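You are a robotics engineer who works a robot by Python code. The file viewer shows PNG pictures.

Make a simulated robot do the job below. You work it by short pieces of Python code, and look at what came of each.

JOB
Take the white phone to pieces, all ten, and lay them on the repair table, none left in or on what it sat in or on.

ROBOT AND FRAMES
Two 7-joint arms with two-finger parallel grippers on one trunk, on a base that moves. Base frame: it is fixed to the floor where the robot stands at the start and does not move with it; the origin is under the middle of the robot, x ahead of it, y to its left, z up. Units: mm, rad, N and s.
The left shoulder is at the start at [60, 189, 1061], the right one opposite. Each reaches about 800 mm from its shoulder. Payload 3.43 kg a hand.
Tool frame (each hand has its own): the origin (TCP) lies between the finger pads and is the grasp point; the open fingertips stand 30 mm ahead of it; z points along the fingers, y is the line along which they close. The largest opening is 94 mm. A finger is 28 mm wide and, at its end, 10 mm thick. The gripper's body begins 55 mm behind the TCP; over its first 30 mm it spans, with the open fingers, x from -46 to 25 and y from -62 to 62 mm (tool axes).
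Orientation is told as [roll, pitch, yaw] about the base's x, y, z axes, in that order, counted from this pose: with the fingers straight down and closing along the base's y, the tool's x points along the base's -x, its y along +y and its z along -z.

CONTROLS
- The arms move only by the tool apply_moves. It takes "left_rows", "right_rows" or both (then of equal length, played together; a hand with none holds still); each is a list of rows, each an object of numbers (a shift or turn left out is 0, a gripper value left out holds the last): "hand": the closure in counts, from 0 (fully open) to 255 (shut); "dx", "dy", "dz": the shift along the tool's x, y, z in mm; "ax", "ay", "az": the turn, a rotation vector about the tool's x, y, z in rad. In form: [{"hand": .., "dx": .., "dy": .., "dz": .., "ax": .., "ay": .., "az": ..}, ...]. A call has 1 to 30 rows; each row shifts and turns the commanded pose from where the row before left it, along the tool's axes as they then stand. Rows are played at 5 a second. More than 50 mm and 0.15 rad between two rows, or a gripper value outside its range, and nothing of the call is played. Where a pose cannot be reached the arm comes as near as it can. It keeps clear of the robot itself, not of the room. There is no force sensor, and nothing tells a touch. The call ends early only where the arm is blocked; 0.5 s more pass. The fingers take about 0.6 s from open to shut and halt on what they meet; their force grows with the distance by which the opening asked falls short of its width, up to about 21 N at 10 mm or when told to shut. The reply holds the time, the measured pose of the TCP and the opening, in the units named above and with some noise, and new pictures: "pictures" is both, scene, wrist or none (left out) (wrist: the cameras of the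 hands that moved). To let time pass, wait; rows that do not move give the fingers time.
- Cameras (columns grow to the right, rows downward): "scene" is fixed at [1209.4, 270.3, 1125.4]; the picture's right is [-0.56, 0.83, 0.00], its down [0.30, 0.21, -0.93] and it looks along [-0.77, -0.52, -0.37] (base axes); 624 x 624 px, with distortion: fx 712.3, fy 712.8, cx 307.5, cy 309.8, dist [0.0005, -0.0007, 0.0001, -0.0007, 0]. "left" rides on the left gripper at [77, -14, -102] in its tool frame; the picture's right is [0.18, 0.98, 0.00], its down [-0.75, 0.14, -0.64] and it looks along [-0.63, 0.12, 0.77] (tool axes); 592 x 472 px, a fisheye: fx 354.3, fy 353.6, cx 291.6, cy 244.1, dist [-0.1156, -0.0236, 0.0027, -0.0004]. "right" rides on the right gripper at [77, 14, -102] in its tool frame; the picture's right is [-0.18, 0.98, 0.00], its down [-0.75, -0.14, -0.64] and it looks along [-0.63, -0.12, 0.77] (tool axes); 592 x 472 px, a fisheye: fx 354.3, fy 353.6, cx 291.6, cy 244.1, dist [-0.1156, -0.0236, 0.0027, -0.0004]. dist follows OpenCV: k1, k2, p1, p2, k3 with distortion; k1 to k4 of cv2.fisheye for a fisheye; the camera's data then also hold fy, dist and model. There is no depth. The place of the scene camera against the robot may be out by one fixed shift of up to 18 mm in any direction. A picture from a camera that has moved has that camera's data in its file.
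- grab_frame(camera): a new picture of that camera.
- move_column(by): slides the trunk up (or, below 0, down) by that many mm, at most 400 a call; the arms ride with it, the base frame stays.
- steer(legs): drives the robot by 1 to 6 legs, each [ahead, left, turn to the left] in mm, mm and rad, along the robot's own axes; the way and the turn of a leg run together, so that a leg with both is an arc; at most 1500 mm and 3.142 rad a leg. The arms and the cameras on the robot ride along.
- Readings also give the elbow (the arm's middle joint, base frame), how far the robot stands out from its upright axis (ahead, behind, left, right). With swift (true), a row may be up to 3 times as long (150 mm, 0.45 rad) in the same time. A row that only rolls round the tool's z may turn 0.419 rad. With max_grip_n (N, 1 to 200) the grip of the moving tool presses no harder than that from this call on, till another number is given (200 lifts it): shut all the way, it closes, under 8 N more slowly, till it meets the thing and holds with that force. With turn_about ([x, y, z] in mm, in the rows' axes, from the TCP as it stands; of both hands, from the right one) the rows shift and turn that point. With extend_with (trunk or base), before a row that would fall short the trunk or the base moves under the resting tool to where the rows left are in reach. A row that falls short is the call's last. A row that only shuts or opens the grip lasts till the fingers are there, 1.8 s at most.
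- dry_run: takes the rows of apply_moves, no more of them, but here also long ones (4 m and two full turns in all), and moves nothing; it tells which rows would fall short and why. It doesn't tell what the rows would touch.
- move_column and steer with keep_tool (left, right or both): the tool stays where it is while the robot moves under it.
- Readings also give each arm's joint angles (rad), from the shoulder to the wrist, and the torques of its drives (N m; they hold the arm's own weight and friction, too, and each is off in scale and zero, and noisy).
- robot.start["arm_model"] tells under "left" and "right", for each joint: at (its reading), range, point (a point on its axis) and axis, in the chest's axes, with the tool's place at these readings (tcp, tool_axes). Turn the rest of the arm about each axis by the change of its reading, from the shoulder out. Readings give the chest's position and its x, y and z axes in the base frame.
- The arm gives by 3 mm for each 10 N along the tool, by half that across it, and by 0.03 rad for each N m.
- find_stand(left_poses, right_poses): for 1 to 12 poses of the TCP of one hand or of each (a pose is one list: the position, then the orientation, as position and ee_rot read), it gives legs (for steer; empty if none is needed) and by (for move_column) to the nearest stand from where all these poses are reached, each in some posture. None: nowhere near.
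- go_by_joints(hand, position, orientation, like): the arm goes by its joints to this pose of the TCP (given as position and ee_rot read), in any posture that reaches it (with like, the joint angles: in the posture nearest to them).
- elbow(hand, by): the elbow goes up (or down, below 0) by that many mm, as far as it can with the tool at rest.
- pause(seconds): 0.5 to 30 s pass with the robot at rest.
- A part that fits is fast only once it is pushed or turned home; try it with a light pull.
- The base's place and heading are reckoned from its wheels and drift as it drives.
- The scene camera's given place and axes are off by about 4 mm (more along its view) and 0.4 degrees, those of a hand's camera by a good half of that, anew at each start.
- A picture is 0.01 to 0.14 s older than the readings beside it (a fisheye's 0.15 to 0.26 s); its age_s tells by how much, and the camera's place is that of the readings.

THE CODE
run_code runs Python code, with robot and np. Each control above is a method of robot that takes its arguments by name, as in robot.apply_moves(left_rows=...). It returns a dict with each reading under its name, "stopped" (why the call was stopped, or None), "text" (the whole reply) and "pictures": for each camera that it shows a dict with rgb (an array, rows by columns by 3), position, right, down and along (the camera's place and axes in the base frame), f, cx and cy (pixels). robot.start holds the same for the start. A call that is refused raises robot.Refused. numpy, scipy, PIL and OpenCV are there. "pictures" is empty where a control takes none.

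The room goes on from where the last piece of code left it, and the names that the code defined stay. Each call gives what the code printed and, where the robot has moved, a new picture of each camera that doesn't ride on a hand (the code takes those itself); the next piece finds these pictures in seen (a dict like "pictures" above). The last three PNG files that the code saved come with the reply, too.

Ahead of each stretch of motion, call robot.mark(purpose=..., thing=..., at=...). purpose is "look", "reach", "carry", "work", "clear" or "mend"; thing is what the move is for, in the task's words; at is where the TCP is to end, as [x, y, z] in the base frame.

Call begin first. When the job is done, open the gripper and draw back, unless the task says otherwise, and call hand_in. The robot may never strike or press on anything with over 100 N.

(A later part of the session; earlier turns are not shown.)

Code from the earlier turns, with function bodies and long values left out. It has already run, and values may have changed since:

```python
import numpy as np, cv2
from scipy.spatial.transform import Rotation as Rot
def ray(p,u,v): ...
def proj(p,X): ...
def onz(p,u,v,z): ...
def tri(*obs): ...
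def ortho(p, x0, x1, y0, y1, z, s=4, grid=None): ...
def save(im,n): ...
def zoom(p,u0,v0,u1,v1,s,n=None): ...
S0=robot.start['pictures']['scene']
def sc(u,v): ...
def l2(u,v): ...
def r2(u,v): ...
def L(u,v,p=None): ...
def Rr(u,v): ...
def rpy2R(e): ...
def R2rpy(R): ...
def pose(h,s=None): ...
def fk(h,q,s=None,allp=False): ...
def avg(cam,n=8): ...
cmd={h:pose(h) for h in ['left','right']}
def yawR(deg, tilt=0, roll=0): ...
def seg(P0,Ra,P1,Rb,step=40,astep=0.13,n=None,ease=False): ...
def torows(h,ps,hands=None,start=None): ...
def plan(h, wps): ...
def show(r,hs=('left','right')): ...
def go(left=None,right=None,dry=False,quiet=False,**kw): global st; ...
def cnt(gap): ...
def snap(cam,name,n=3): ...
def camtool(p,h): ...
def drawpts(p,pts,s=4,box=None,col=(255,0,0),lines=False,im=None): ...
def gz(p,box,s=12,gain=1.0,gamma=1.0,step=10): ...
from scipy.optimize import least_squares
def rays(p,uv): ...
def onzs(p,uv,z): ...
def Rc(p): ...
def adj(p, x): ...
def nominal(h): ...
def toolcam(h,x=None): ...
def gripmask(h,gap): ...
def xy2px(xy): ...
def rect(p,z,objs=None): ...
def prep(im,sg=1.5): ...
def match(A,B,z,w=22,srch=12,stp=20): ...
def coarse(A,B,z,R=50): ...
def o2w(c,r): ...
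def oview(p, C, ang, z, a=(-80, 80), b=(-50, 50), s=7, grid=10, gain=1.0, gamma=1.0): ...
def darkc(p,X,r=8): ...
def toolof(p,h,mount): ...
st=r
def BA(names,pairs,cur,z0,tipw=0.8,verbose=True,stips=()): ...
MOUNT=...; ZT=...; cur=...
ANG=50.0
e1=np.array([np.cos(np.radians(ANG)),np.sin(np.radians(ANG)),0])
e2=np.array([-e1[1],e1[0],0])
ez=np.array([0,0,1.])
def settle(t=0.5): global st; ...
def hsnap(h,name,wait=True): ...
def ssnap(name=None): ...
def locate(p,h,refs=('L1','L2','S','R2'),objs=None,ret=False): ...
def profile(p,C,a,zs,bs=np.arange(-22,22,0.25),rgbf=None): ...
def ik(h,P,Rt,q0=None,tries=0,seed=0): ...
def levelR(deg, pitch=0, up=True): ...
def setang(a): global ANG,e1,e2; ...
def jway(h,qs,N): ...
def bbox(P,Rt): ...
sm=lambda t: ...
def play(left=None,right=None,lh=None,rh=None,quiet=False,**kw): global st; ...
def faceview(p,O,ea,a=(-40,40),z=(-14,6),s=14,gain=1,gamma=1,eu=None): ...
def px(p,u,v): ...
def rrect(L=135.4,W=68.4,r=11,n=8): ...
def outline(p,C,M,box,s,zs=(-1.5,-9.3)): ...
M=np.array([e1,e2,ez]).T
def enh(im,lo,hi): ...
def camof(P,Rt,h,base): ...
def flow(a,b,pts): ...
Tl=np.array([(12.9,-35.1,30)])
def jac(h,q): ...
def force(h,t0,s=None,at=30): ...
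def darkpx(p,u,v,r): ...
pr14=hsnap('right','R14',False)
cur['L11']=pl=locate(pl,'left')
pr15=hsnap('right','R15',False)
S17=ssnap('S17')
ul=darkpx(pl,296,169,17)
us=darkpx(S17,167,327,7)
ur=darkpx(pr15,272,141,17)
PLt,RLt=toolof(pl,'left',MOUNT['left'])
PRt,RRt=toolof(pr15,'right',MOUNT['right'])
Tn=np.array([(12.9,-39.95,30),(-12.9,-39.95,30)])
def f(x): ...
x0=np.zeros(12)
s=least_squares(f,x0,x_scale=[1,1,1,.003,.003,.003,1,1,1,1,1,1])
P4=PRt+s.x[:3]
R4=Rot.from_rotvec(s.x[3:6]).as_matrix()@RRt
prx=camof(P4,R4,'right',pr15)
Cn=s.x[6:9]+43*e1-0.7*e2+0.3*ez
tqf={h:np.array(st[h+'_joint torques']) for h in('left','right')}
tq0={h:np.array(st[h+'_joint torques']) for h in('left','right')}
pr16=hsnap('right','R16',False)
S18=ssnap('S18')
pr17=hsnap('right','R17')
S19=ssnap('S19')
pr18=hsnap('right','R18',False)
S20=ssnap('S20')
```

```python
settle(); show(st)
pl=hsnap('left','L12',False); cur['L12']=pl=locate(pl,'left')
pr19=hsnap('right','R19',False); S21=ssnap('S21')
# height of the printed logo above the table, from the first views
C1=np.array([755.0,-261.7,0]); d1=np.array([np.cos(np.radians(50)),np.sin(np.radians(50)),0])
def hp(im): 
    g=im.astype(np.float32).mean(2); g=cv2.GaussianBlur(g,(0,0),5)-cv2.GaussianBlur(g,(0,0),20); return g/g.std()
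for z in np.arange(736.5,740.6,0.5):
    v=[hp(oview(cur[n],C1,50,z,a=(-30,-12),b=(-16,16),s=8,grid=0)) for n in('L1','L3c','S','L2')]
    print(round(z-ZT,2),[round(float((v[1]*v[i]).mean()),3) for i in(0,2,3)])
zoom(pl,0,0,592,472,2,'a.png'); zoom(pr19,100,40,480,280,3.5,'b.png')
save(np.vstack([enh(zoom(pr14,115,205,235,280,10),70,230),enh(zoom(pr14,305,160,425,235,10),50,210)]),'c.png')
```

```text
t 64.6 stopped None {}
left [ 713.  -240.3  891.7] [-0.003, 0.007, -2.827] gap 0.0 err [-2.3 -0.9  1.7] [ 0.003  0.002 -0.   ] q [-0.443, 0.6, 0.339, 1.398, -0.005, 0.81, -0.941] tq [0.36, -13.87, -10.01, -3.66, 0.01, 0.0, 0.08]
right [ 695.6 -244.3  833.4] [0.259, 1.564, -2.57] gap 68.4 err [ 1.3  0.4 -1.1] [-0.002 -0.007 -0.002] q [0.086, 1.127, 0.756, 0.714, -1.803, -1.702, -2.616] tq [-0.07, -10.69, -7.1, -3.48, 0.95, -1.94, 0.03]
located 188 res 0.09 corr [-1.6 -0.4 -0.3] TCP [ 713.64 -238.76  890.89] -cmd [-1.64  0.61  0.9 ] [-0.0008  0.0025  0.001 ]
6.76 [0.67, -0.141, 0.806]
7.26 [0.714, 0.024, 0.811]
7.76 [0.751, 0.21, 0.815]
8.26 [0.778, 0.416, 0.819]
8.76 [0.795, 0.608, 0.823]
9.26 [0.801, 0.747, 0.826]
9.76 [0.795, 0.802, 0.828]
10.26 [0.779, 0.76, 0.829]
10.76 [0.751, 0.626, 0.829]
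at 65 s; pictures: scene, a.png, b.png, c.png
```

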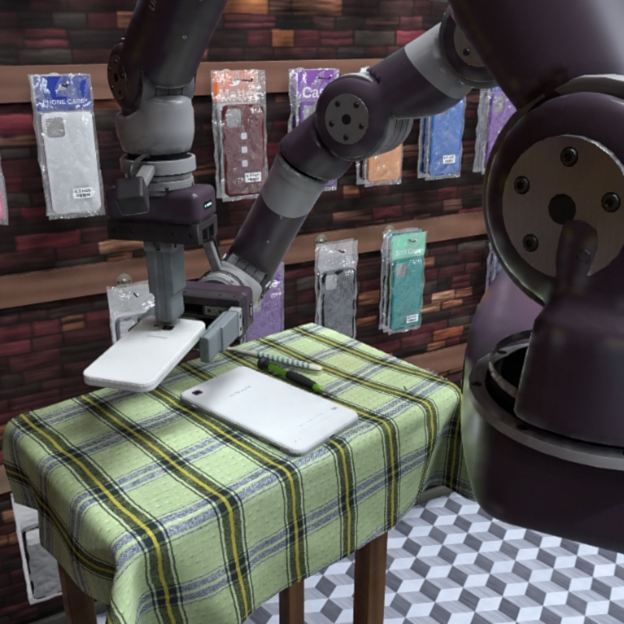

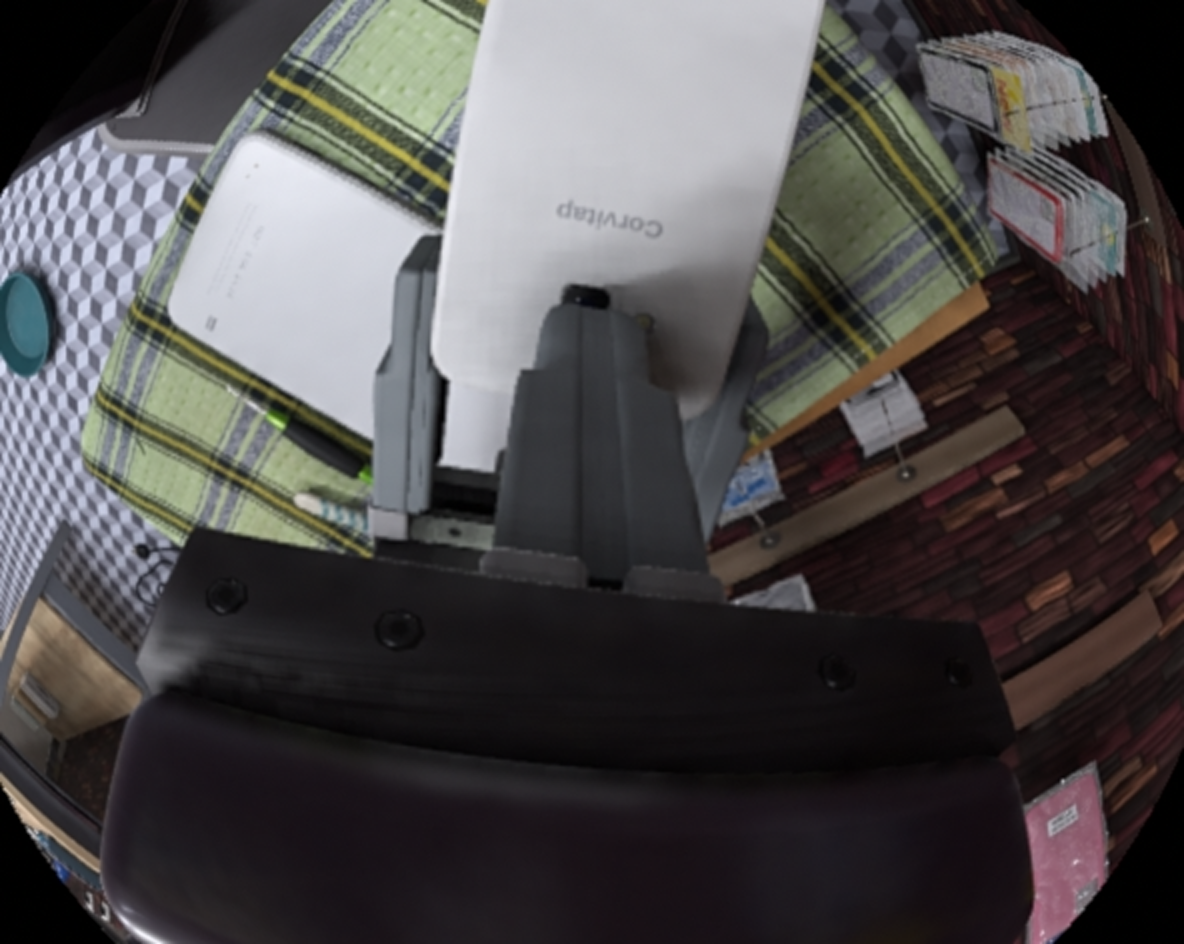

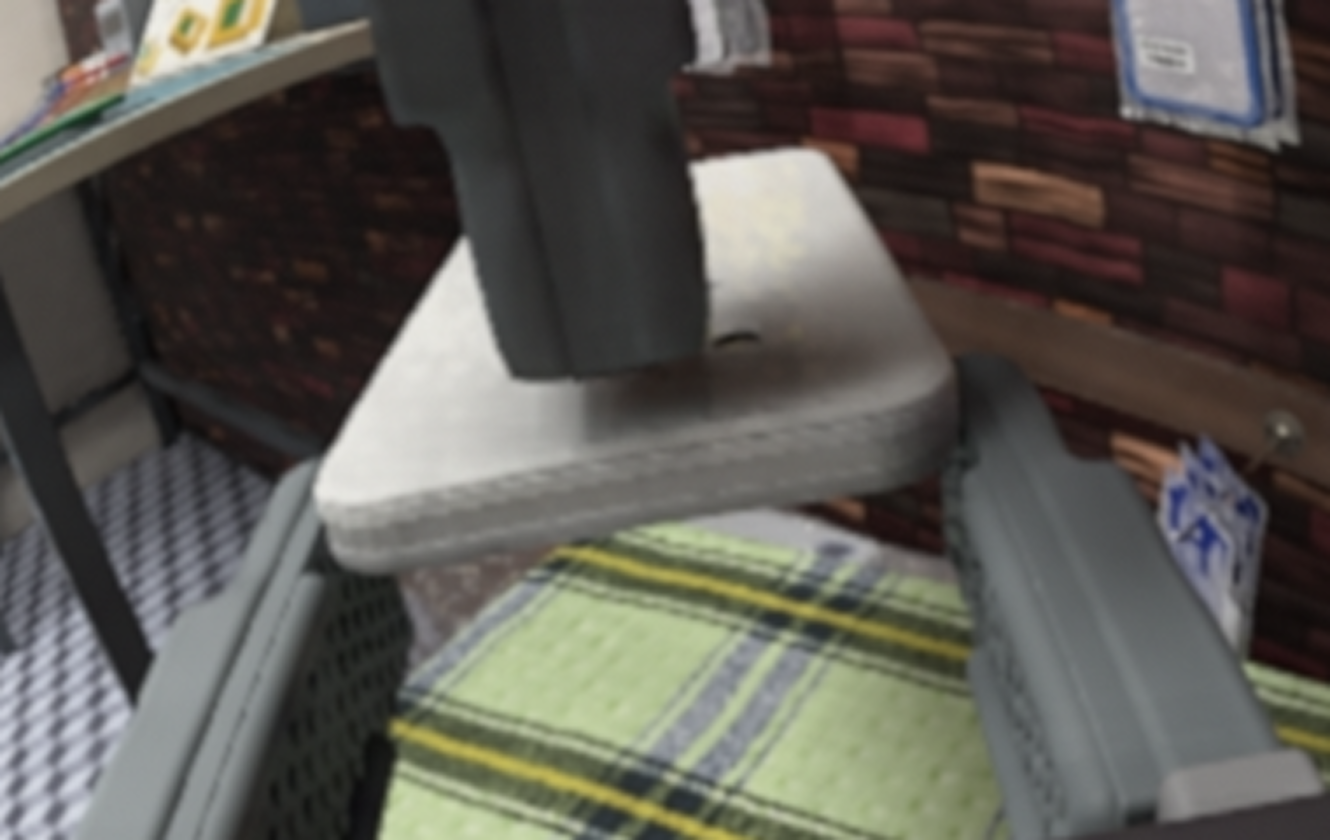

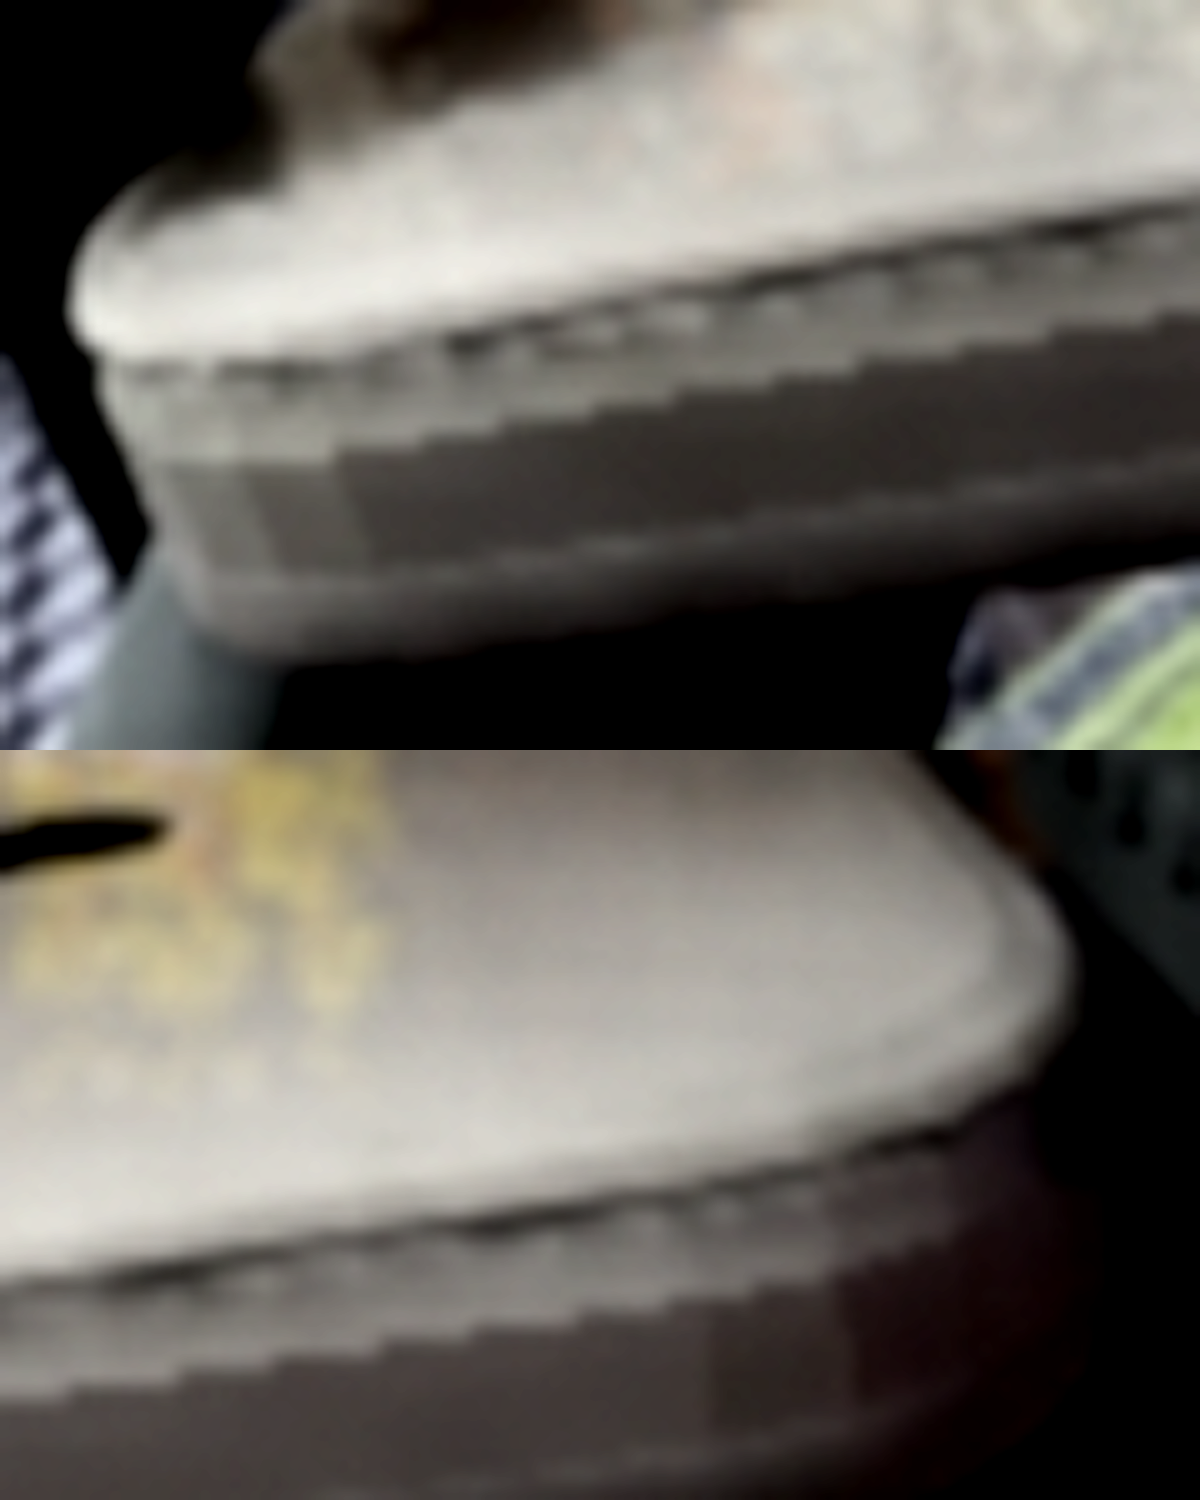

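```python
pit=np.radians(2.3); ea=e1*np.cos(pit)-ez*np.sin(pit); en=ez*np.cos(pit)+e1*np.sin(pit); Mp=np.array([ea,e2,en]).T
Rl=yawR(ANG-180,tilt=-2.1); offL=np.array([-1.3,0.9,0.4])
tip=np.array([722.5,-234.3,852.7])-0.7*e2-5.5*ea-1.6*en
GL8=tip-30*Rl[:,2]-offL
robot.mark(purpose='mend',thing='back cover of the white phone',at=GL8.tolist())
go(left=[dict(hand=cnt(75),n=1),dict(n=2),dict(P=GL8,R=Rl,n=3)],max_grip_n=20)
settle()
pl=hsnap('left','L13',False); cur['L13']=pl=locate(pl,'left')
pr20=hsnap('right','R20',False); S22=ssnap('S22')
ul=darkpx(pl,292,172,17); us=darkpx(S22,167,327,7); print(ul,us,darkpx(pr20,275,141,17))
Xl,res=tri((pl,*ul),(S22,*us)); print(Xl,res)
PLt,RLt=toolof(pl,'left',MOUNT['left'])
Cn=Xl+43*ea-0.7*e2+0.5*en
print('left tip centre in phone frame',Mp.T@(PLt+30*RLt[:,2]-Cn), (Mp.T@RLt).round(3))
save(outline(S22,Cn,Mp,(70,300,230,405),8,zs=(-1.5,-9.8)),'c.png'); zoom(pr20,100,40,480,280,3.5,'b.png');
```

```text
t 66.6 stopped None {"left joints allow a turn about the tool's z of": [1.92, -4.014]}
left [ 719.2 -238.   881.9] [-0.001, -0.038, -2.827] gap 74.9 err [-0.6 -0.8  1. ] [ 0.001 -0.001 -0.   ] q [-0.421, 0.583, 0.367, 1.431, 0.044, 0.738, -1.002] tq [0.34, -13.83, -9.77, -3.63, 0.04, -0.08, 0.07]
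located 149 res 0.1 corr [-1.3 -1.3 -0.4] TCP [ 718.68 -236.8   881.41] -cmd [-1.09  0.44  0.51] [-0.0073  0.0045  0.0005]
(np.float64(289.4), np.float64(170.2)) (np.float64(167.9), np.float64(327.7)) (np.float64(275.6), np.float64(141.5))
[ 722.7 -233.3  852.4] [0.1 0.1]
left tip centre in phone frame [-49.15274129  -1.55986741  -1.70972555] [[ 1.     0.    -0.003]
 [ 0.    -1.    -0.006]
 [-0.003  0.006 -1.   ]]
at 67 s; pictures: scene, c.png, b.png
```

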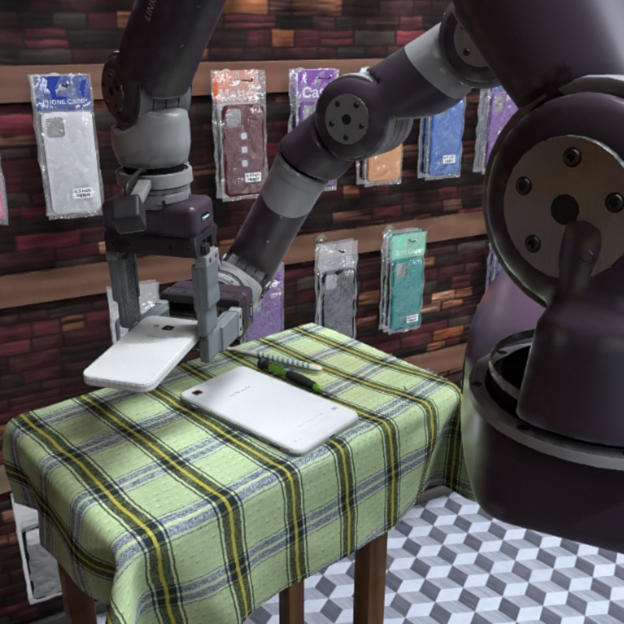

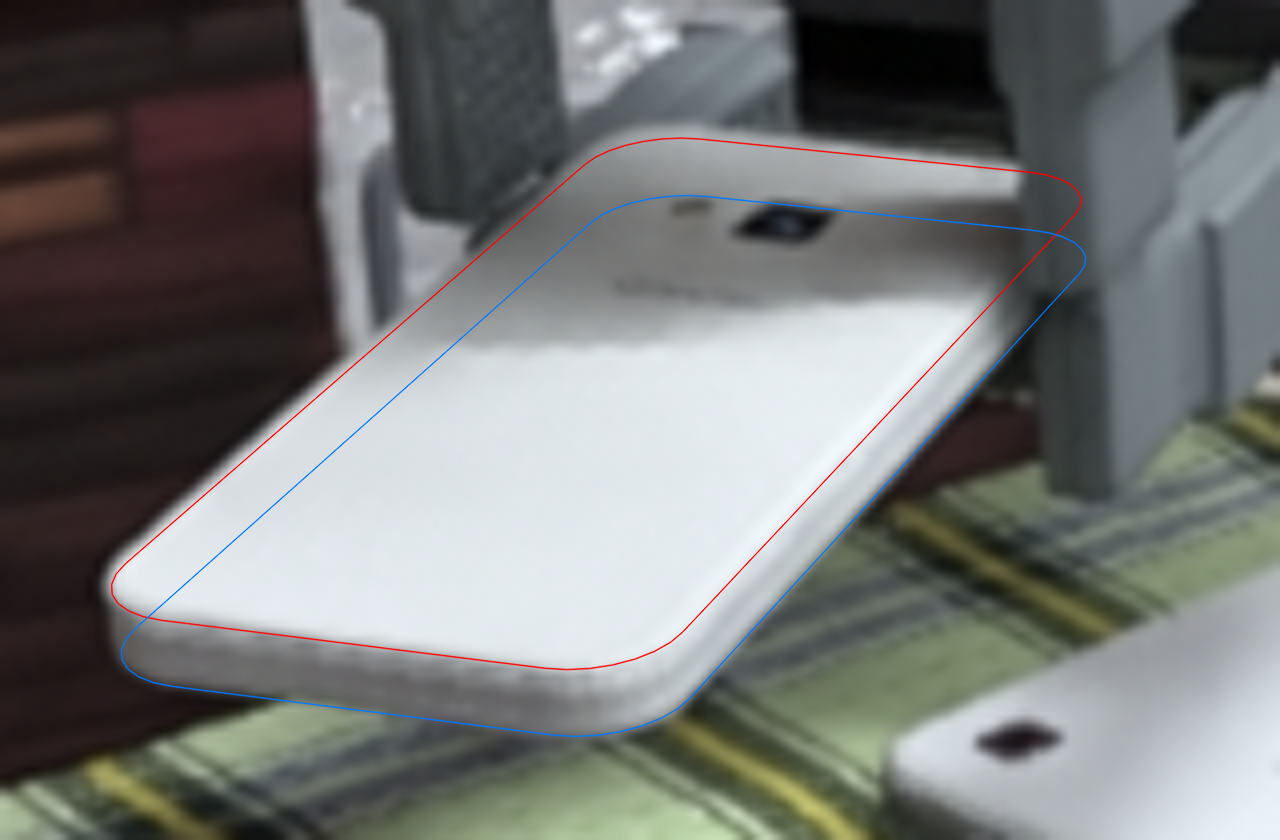

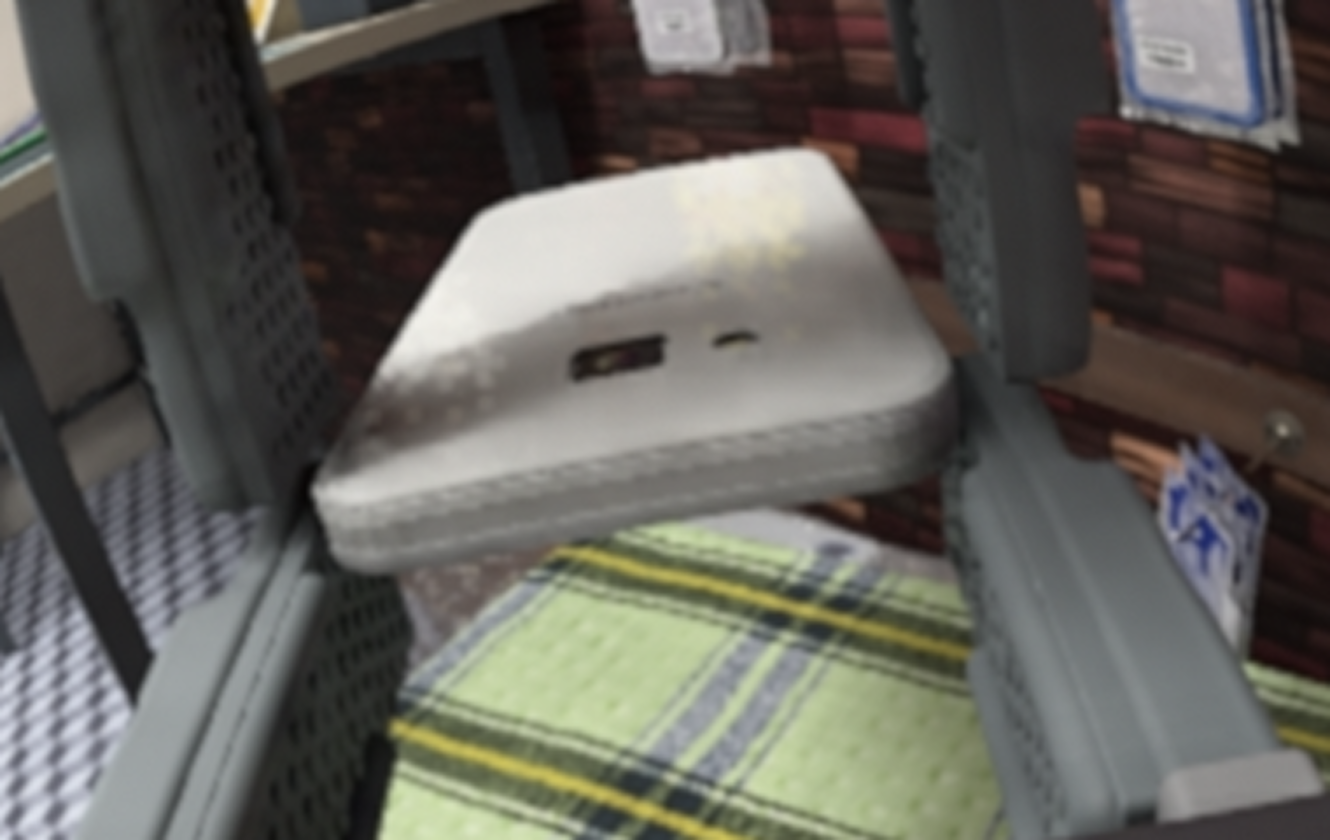

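```python
tqf={h:np.array(st[h+'_joint torques']) for h in('left','right')}
go(left=[dict(P=cmd['left'][0]+1.5*e2-0.65*en,n=1),dict(hand=255,n=1)],max_grip_n=19)
settle(); tq0={h:np.array(st[h+'_joint torques']) for h in('left','right')}
print(force('left',tqf['left']),force('right',tqf['right']))
pr21=hsnap('right','R21',False); print(darkpx(pr21,275,141,17)); zoom(pr21,100,40,480,280,3.5,'a.png')
if 66<st['left_finger_gap']<69.6:
    robot.mark(purpose='work',thing='back cover of the white phone',at=(cmd['left'][0]+10*ez).tolist())
    prev=0
    for d in (3,2,2,2):
        go(left=[dict(P=cmd['left'][0]+d*en,n=2)],quiet=True)
        fl,fr=force('left',tq0['left']),force('right',tq0['right'])
        print(st['left_position'],st['right_position'],st['left_finger_gap'],st['right_finger_gap'],fl,fr)
        if fl[2]<prev+0.5: break
        prev=fl[2]
pr22=hsnap('right','R22'); S23=ssnap('S23'); print(force('left',tq0['left']),force('right',tq0['right']),st['left_finger_gap'])
save(gz(S23,(70,300,270,405),6,1.0,1.0),'c.png'); zoom(pr22,100,40,480,280,3.5,'b.png');
```

```text
t 67.9 stopped None {"left joints allow a turn about the tool's z of": [1.92, -4.014]}
left [ 718.6 -236.5  881.2] [0.002, -0.034, -2.829] gap 68.4 err [-0.7 -0.7  0.9] [-0.002  0.003  0.002] q [-0.422, 0.583, 0.368, 1.433, 0.042, 0.735, -0.997] tq [-0.21, -14.19, -9.46, -2.93, 0.09, 0.29, 0.09]
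[-0.6  1.6 -0.3] [ 0.8 -1.8 -0.6]
(np.float64(275.5), np.float64(141.6))
[719.3, -237.2, 883.7] [695.5, -243.6, 835.6] 68.4 68.4 [0.4 1.4 4.9] [ 0.3 -2.2 -5.9]
[719.3, -237.1, 884.2] [695.5, -243.5, 835.9] 68.4 68.4 [0.8 2.6 7.8] [ 0.8 -2.9 -7.4]
[717.8, -235.9, 887.9] [695.6, -244.6, 834.0] 67.5 68.4 [ 0.7 -1.9 -0.4] [-0.7  2.1  0.6]
[ 0.7 -1.8 -0.5] [-0.5  1.8  0.5] 67.5
at 71 s; pictures: scene, a.png, c.png, b.png
```

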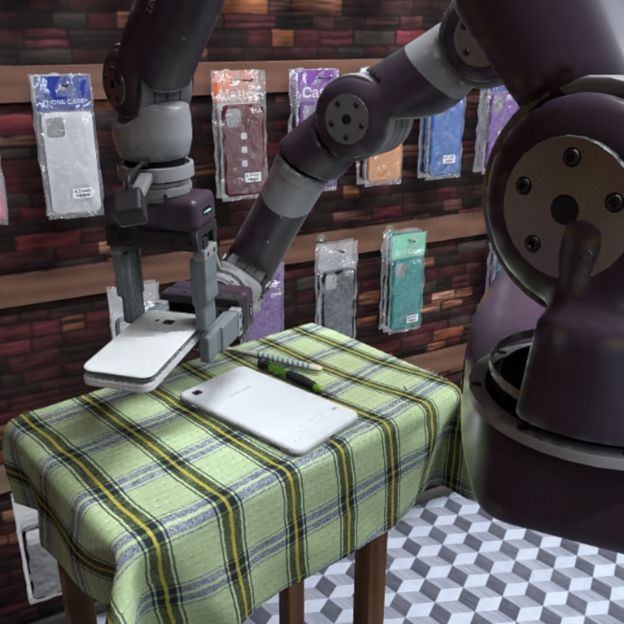

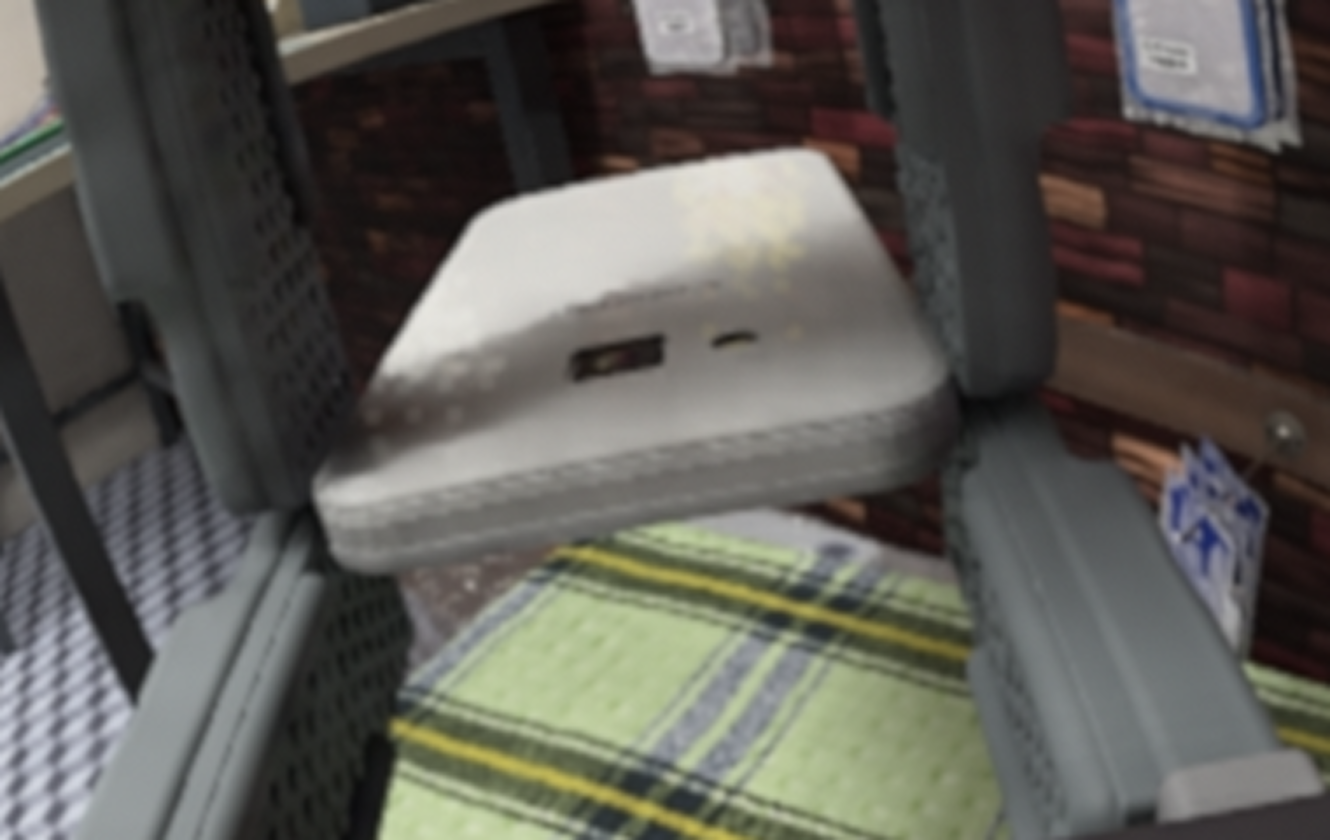

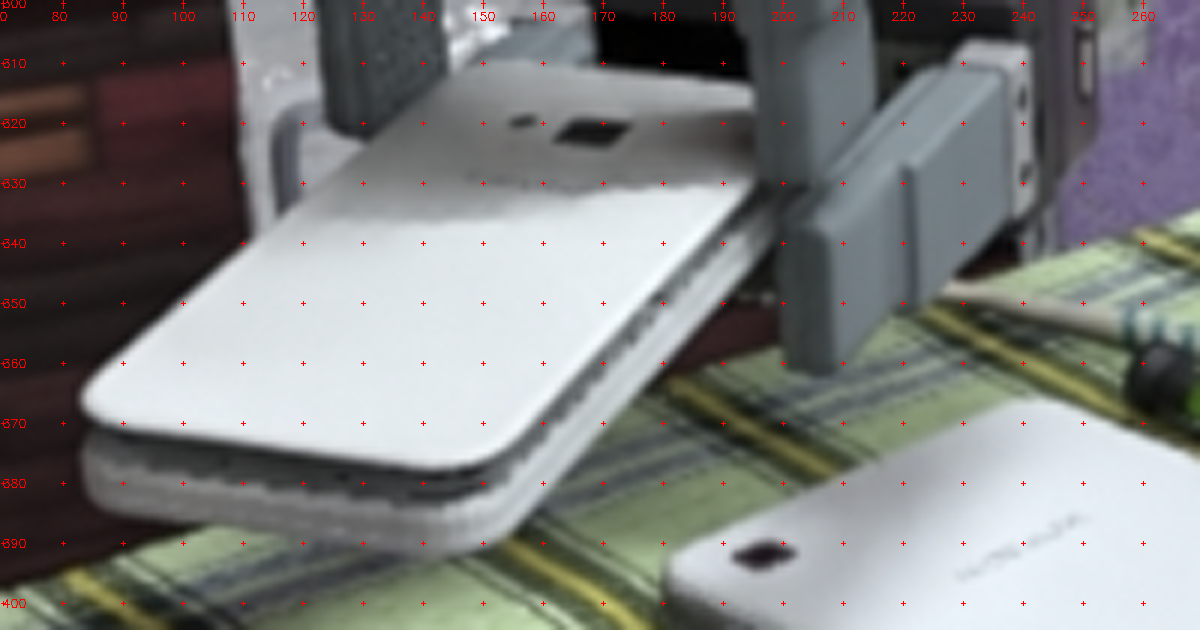

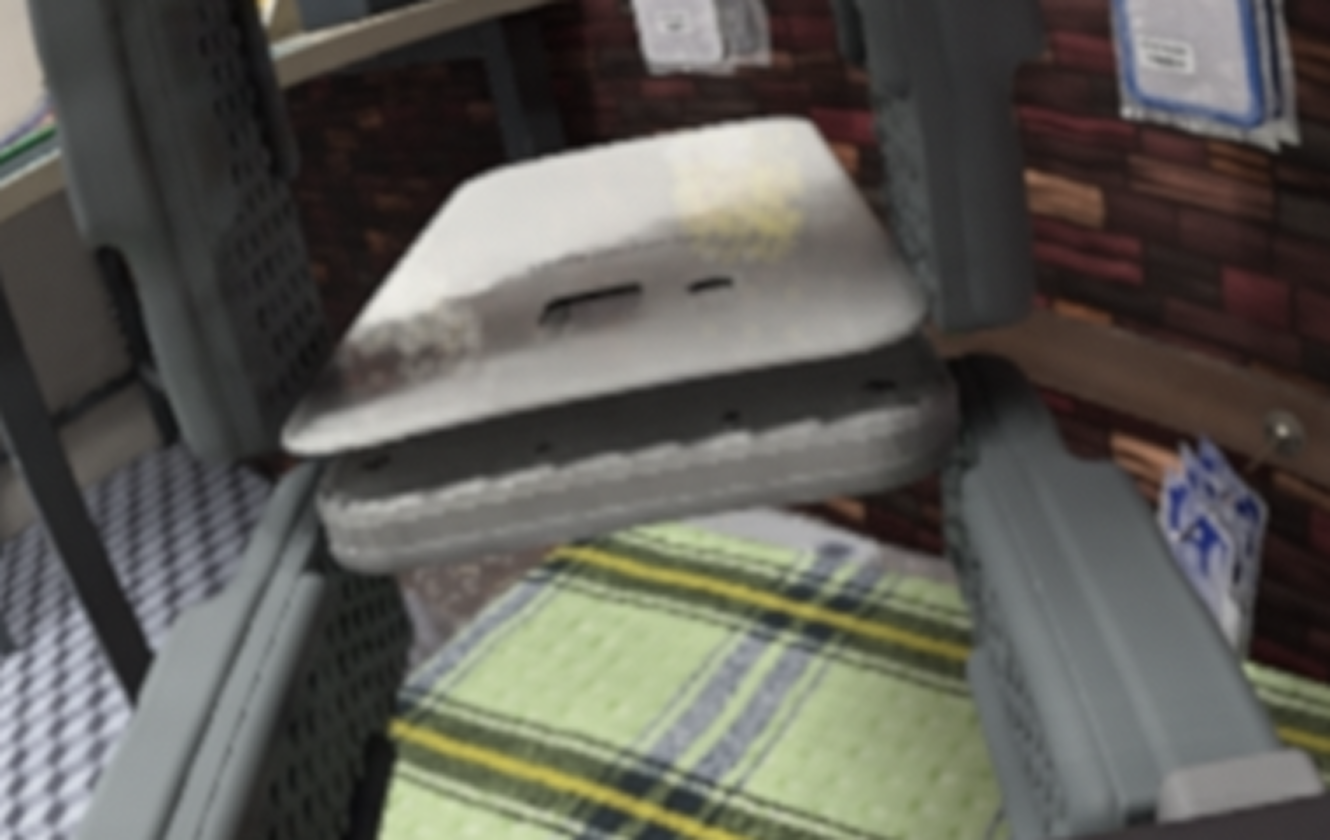

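```python
TL=np.array([700,-318,ZT+30+0.2]); RL_=yawR(-16-180)
print(ik('left',TL,RL_))
PRn=cmd['right'][0]+100*e2
print(ik('right',PRn,cmd['right'][1]))
P1=cmd['left'][0]+18*ez; P2=cmd['left'][0]+35*ez-42*e2+28*e1
robot.mark(purpose='carry',thing='back cover',at=TL.tolist())
go(left=[dict(P=P1,n=2),dict(P=P2,n=5,ease=True)],right=[dict(n=2),dict(P=cmd['right'][0]+48*e2,n=6,ease=True)])
settle()
pl=hsnap('left','L14',False); cur['L14']=pl=locate(pl,'left')
pr23=hsnap('right','R23',False); S24=ssnap('S24')
zoom(pl,0,0,592,472,2,'a.png'); zoom(pr23,140,60,420,230,5,'b.png'); save(gz(S24,(70,300,270,415),6,1.0,1.0),'c.png')
```

```text
(np.float64(4.820617099013322e-05), array([-4.21574941e-01,  1.19109752e+00,  1.93161308e-01,  9.08353496e-01,
       -7.96476055e-04,  8.47637583e-01, -1.56043985e+00]))
(np.float64(1.9115239707127458e-05), array([ 0.15964677,  0.85001454,  1.01688309,  1.03501309, -1.90322806,
       -1.65025363, -2.9170148 ]))
t 73.2 stopped None {"left joints allow a turn about the tool's z of": [1.92, -4.014], "right joints allow a turn about the tool's z of": [5.934, -0.349]}
left [ 756.7 -266.1  923.8] [0.0, -0.035, -2.827] gap 67.5 err [-2.5  0.9  1.6] [-0.     0.002 -0.   ] q [-0.325, 0.593, 0.293, 1.347, 0.04, 0.888, -1.089] tq [0.0, -14.56, -9.88, -3.71, -0.05, -0.11, 0.11]
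right [ 680.2 -197.4  835.1] [0.361, 1.565, -2.469] gap 68.4 err [0.7 1.7 0.6] [-0.003 -0.005 -0.002] q [0.117, 0.958, 0.923, 0.862, -1.848, -1.677, -2.765] tq [-0.12, -9.5, -6.77, -3.07, 0.63, -2.09, 0.06]
located 76 res 0.06 corr [ 0.2  0.4 -0.1] TCP [ 756.34 -267.22  922.44] -cmd [-2.82 -0.19  0.19] [-0.0017 -0.0012  0.0002]
at 74 s; pictures: scene, a.png, b.png, c.png
```

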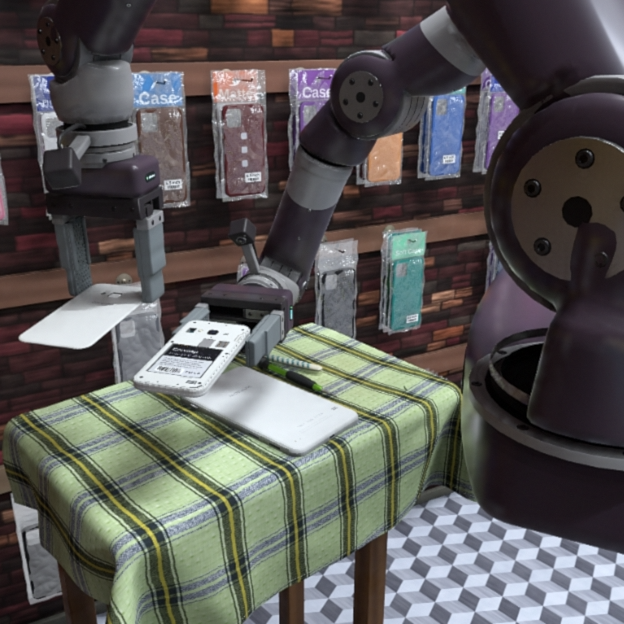

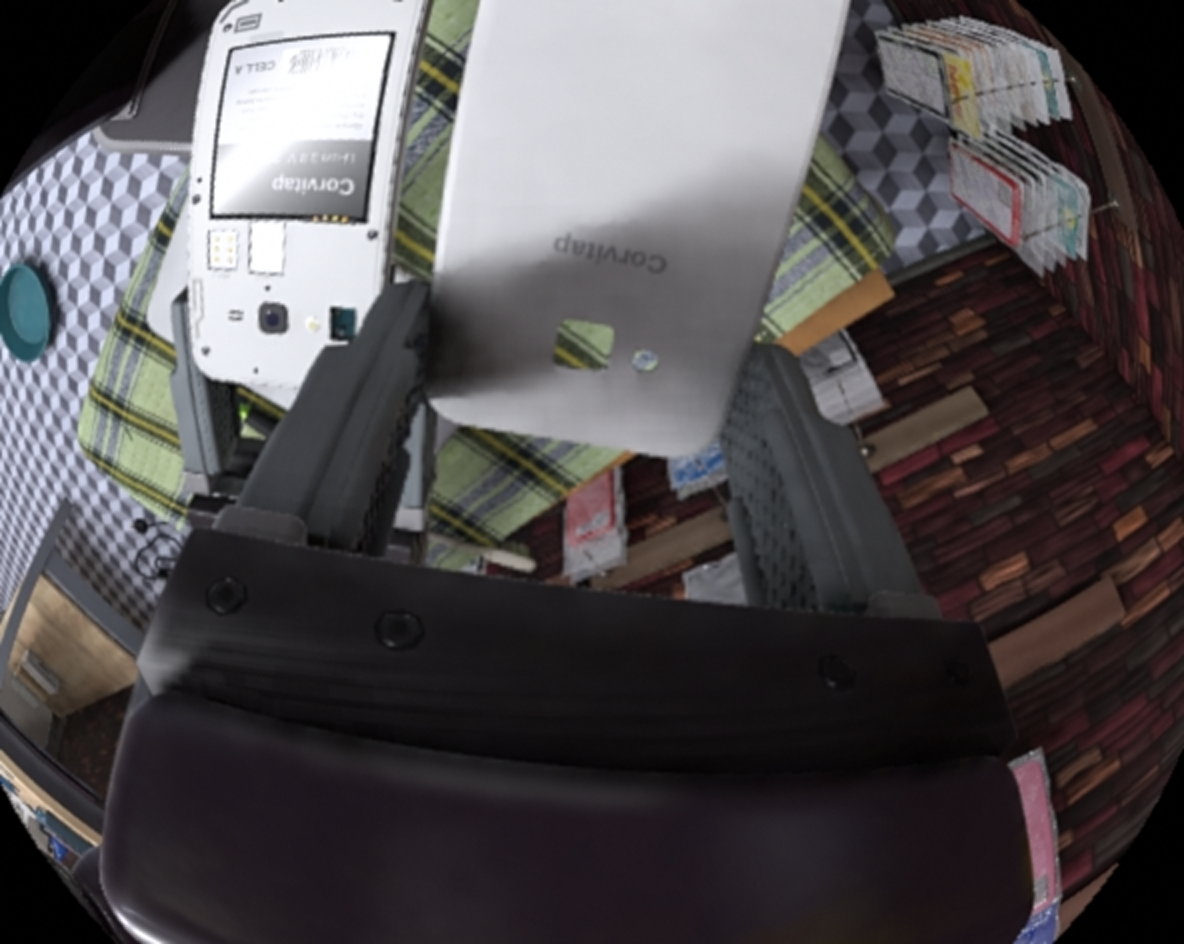

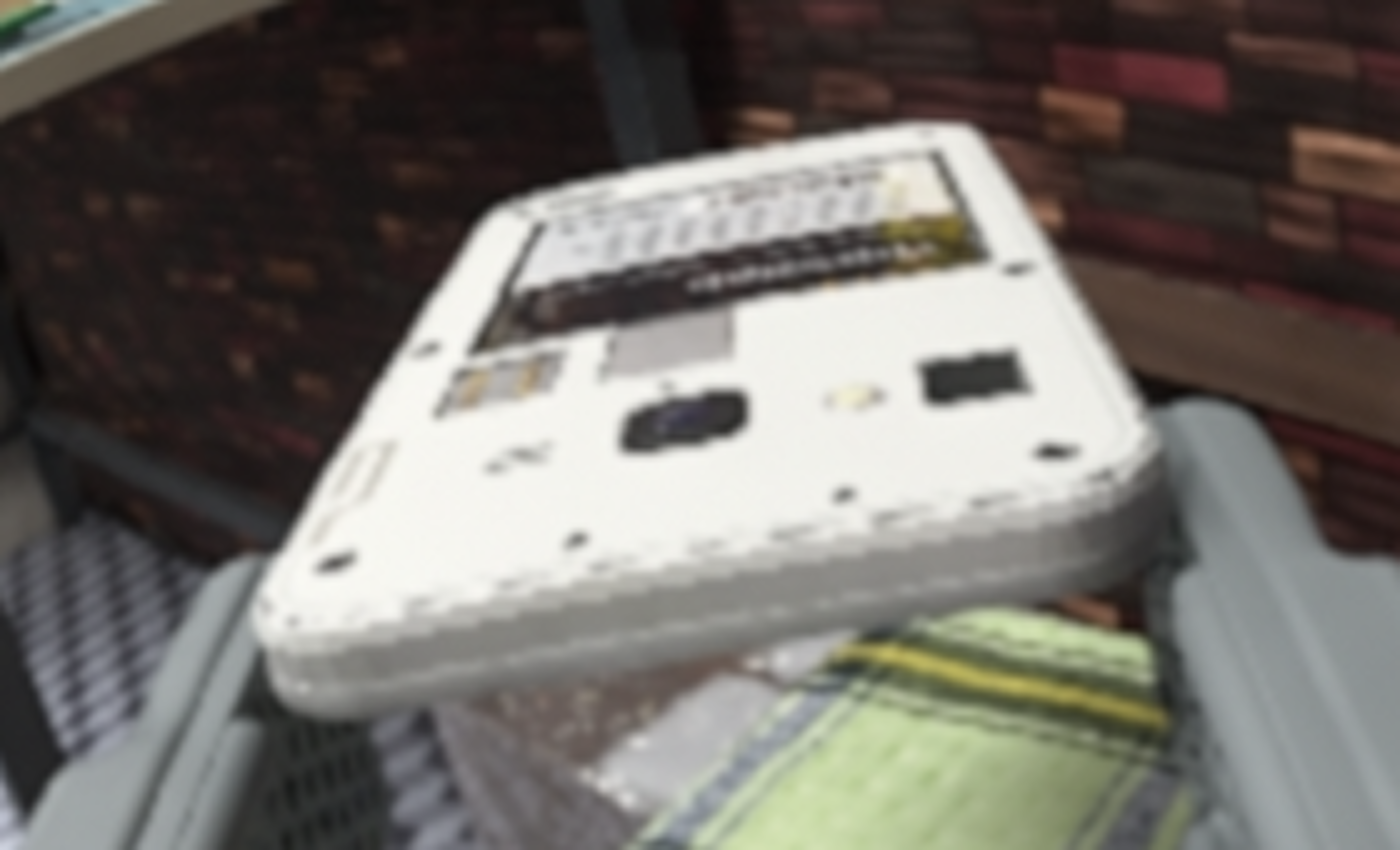

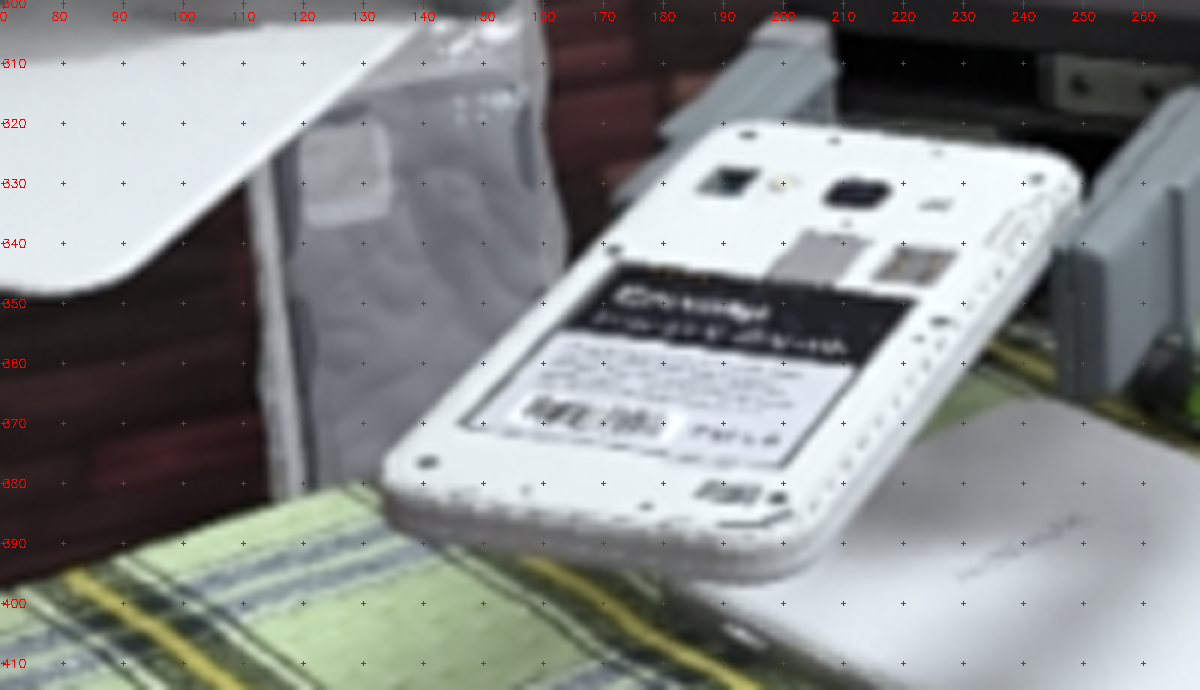

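```python
pl['rgb']=avg('left',8)['rgb']; pr23['rgb']=avg('right',8)['rgb']
Cn2=Cn+48*e2
save(oview(pl,Cn2,ANG,Cn2[2]-1,a=(-75,75),b=(-42,42),s=9,gamma=1.5),'a.png')
zoom(pl,85,0,225,200,6,'b.png');
save(np.hstack([zoom(S0,200,335,360,415,8)]),'c.png')
```

```text
at 74 s; pictures: a.png, b.png, c.png
```

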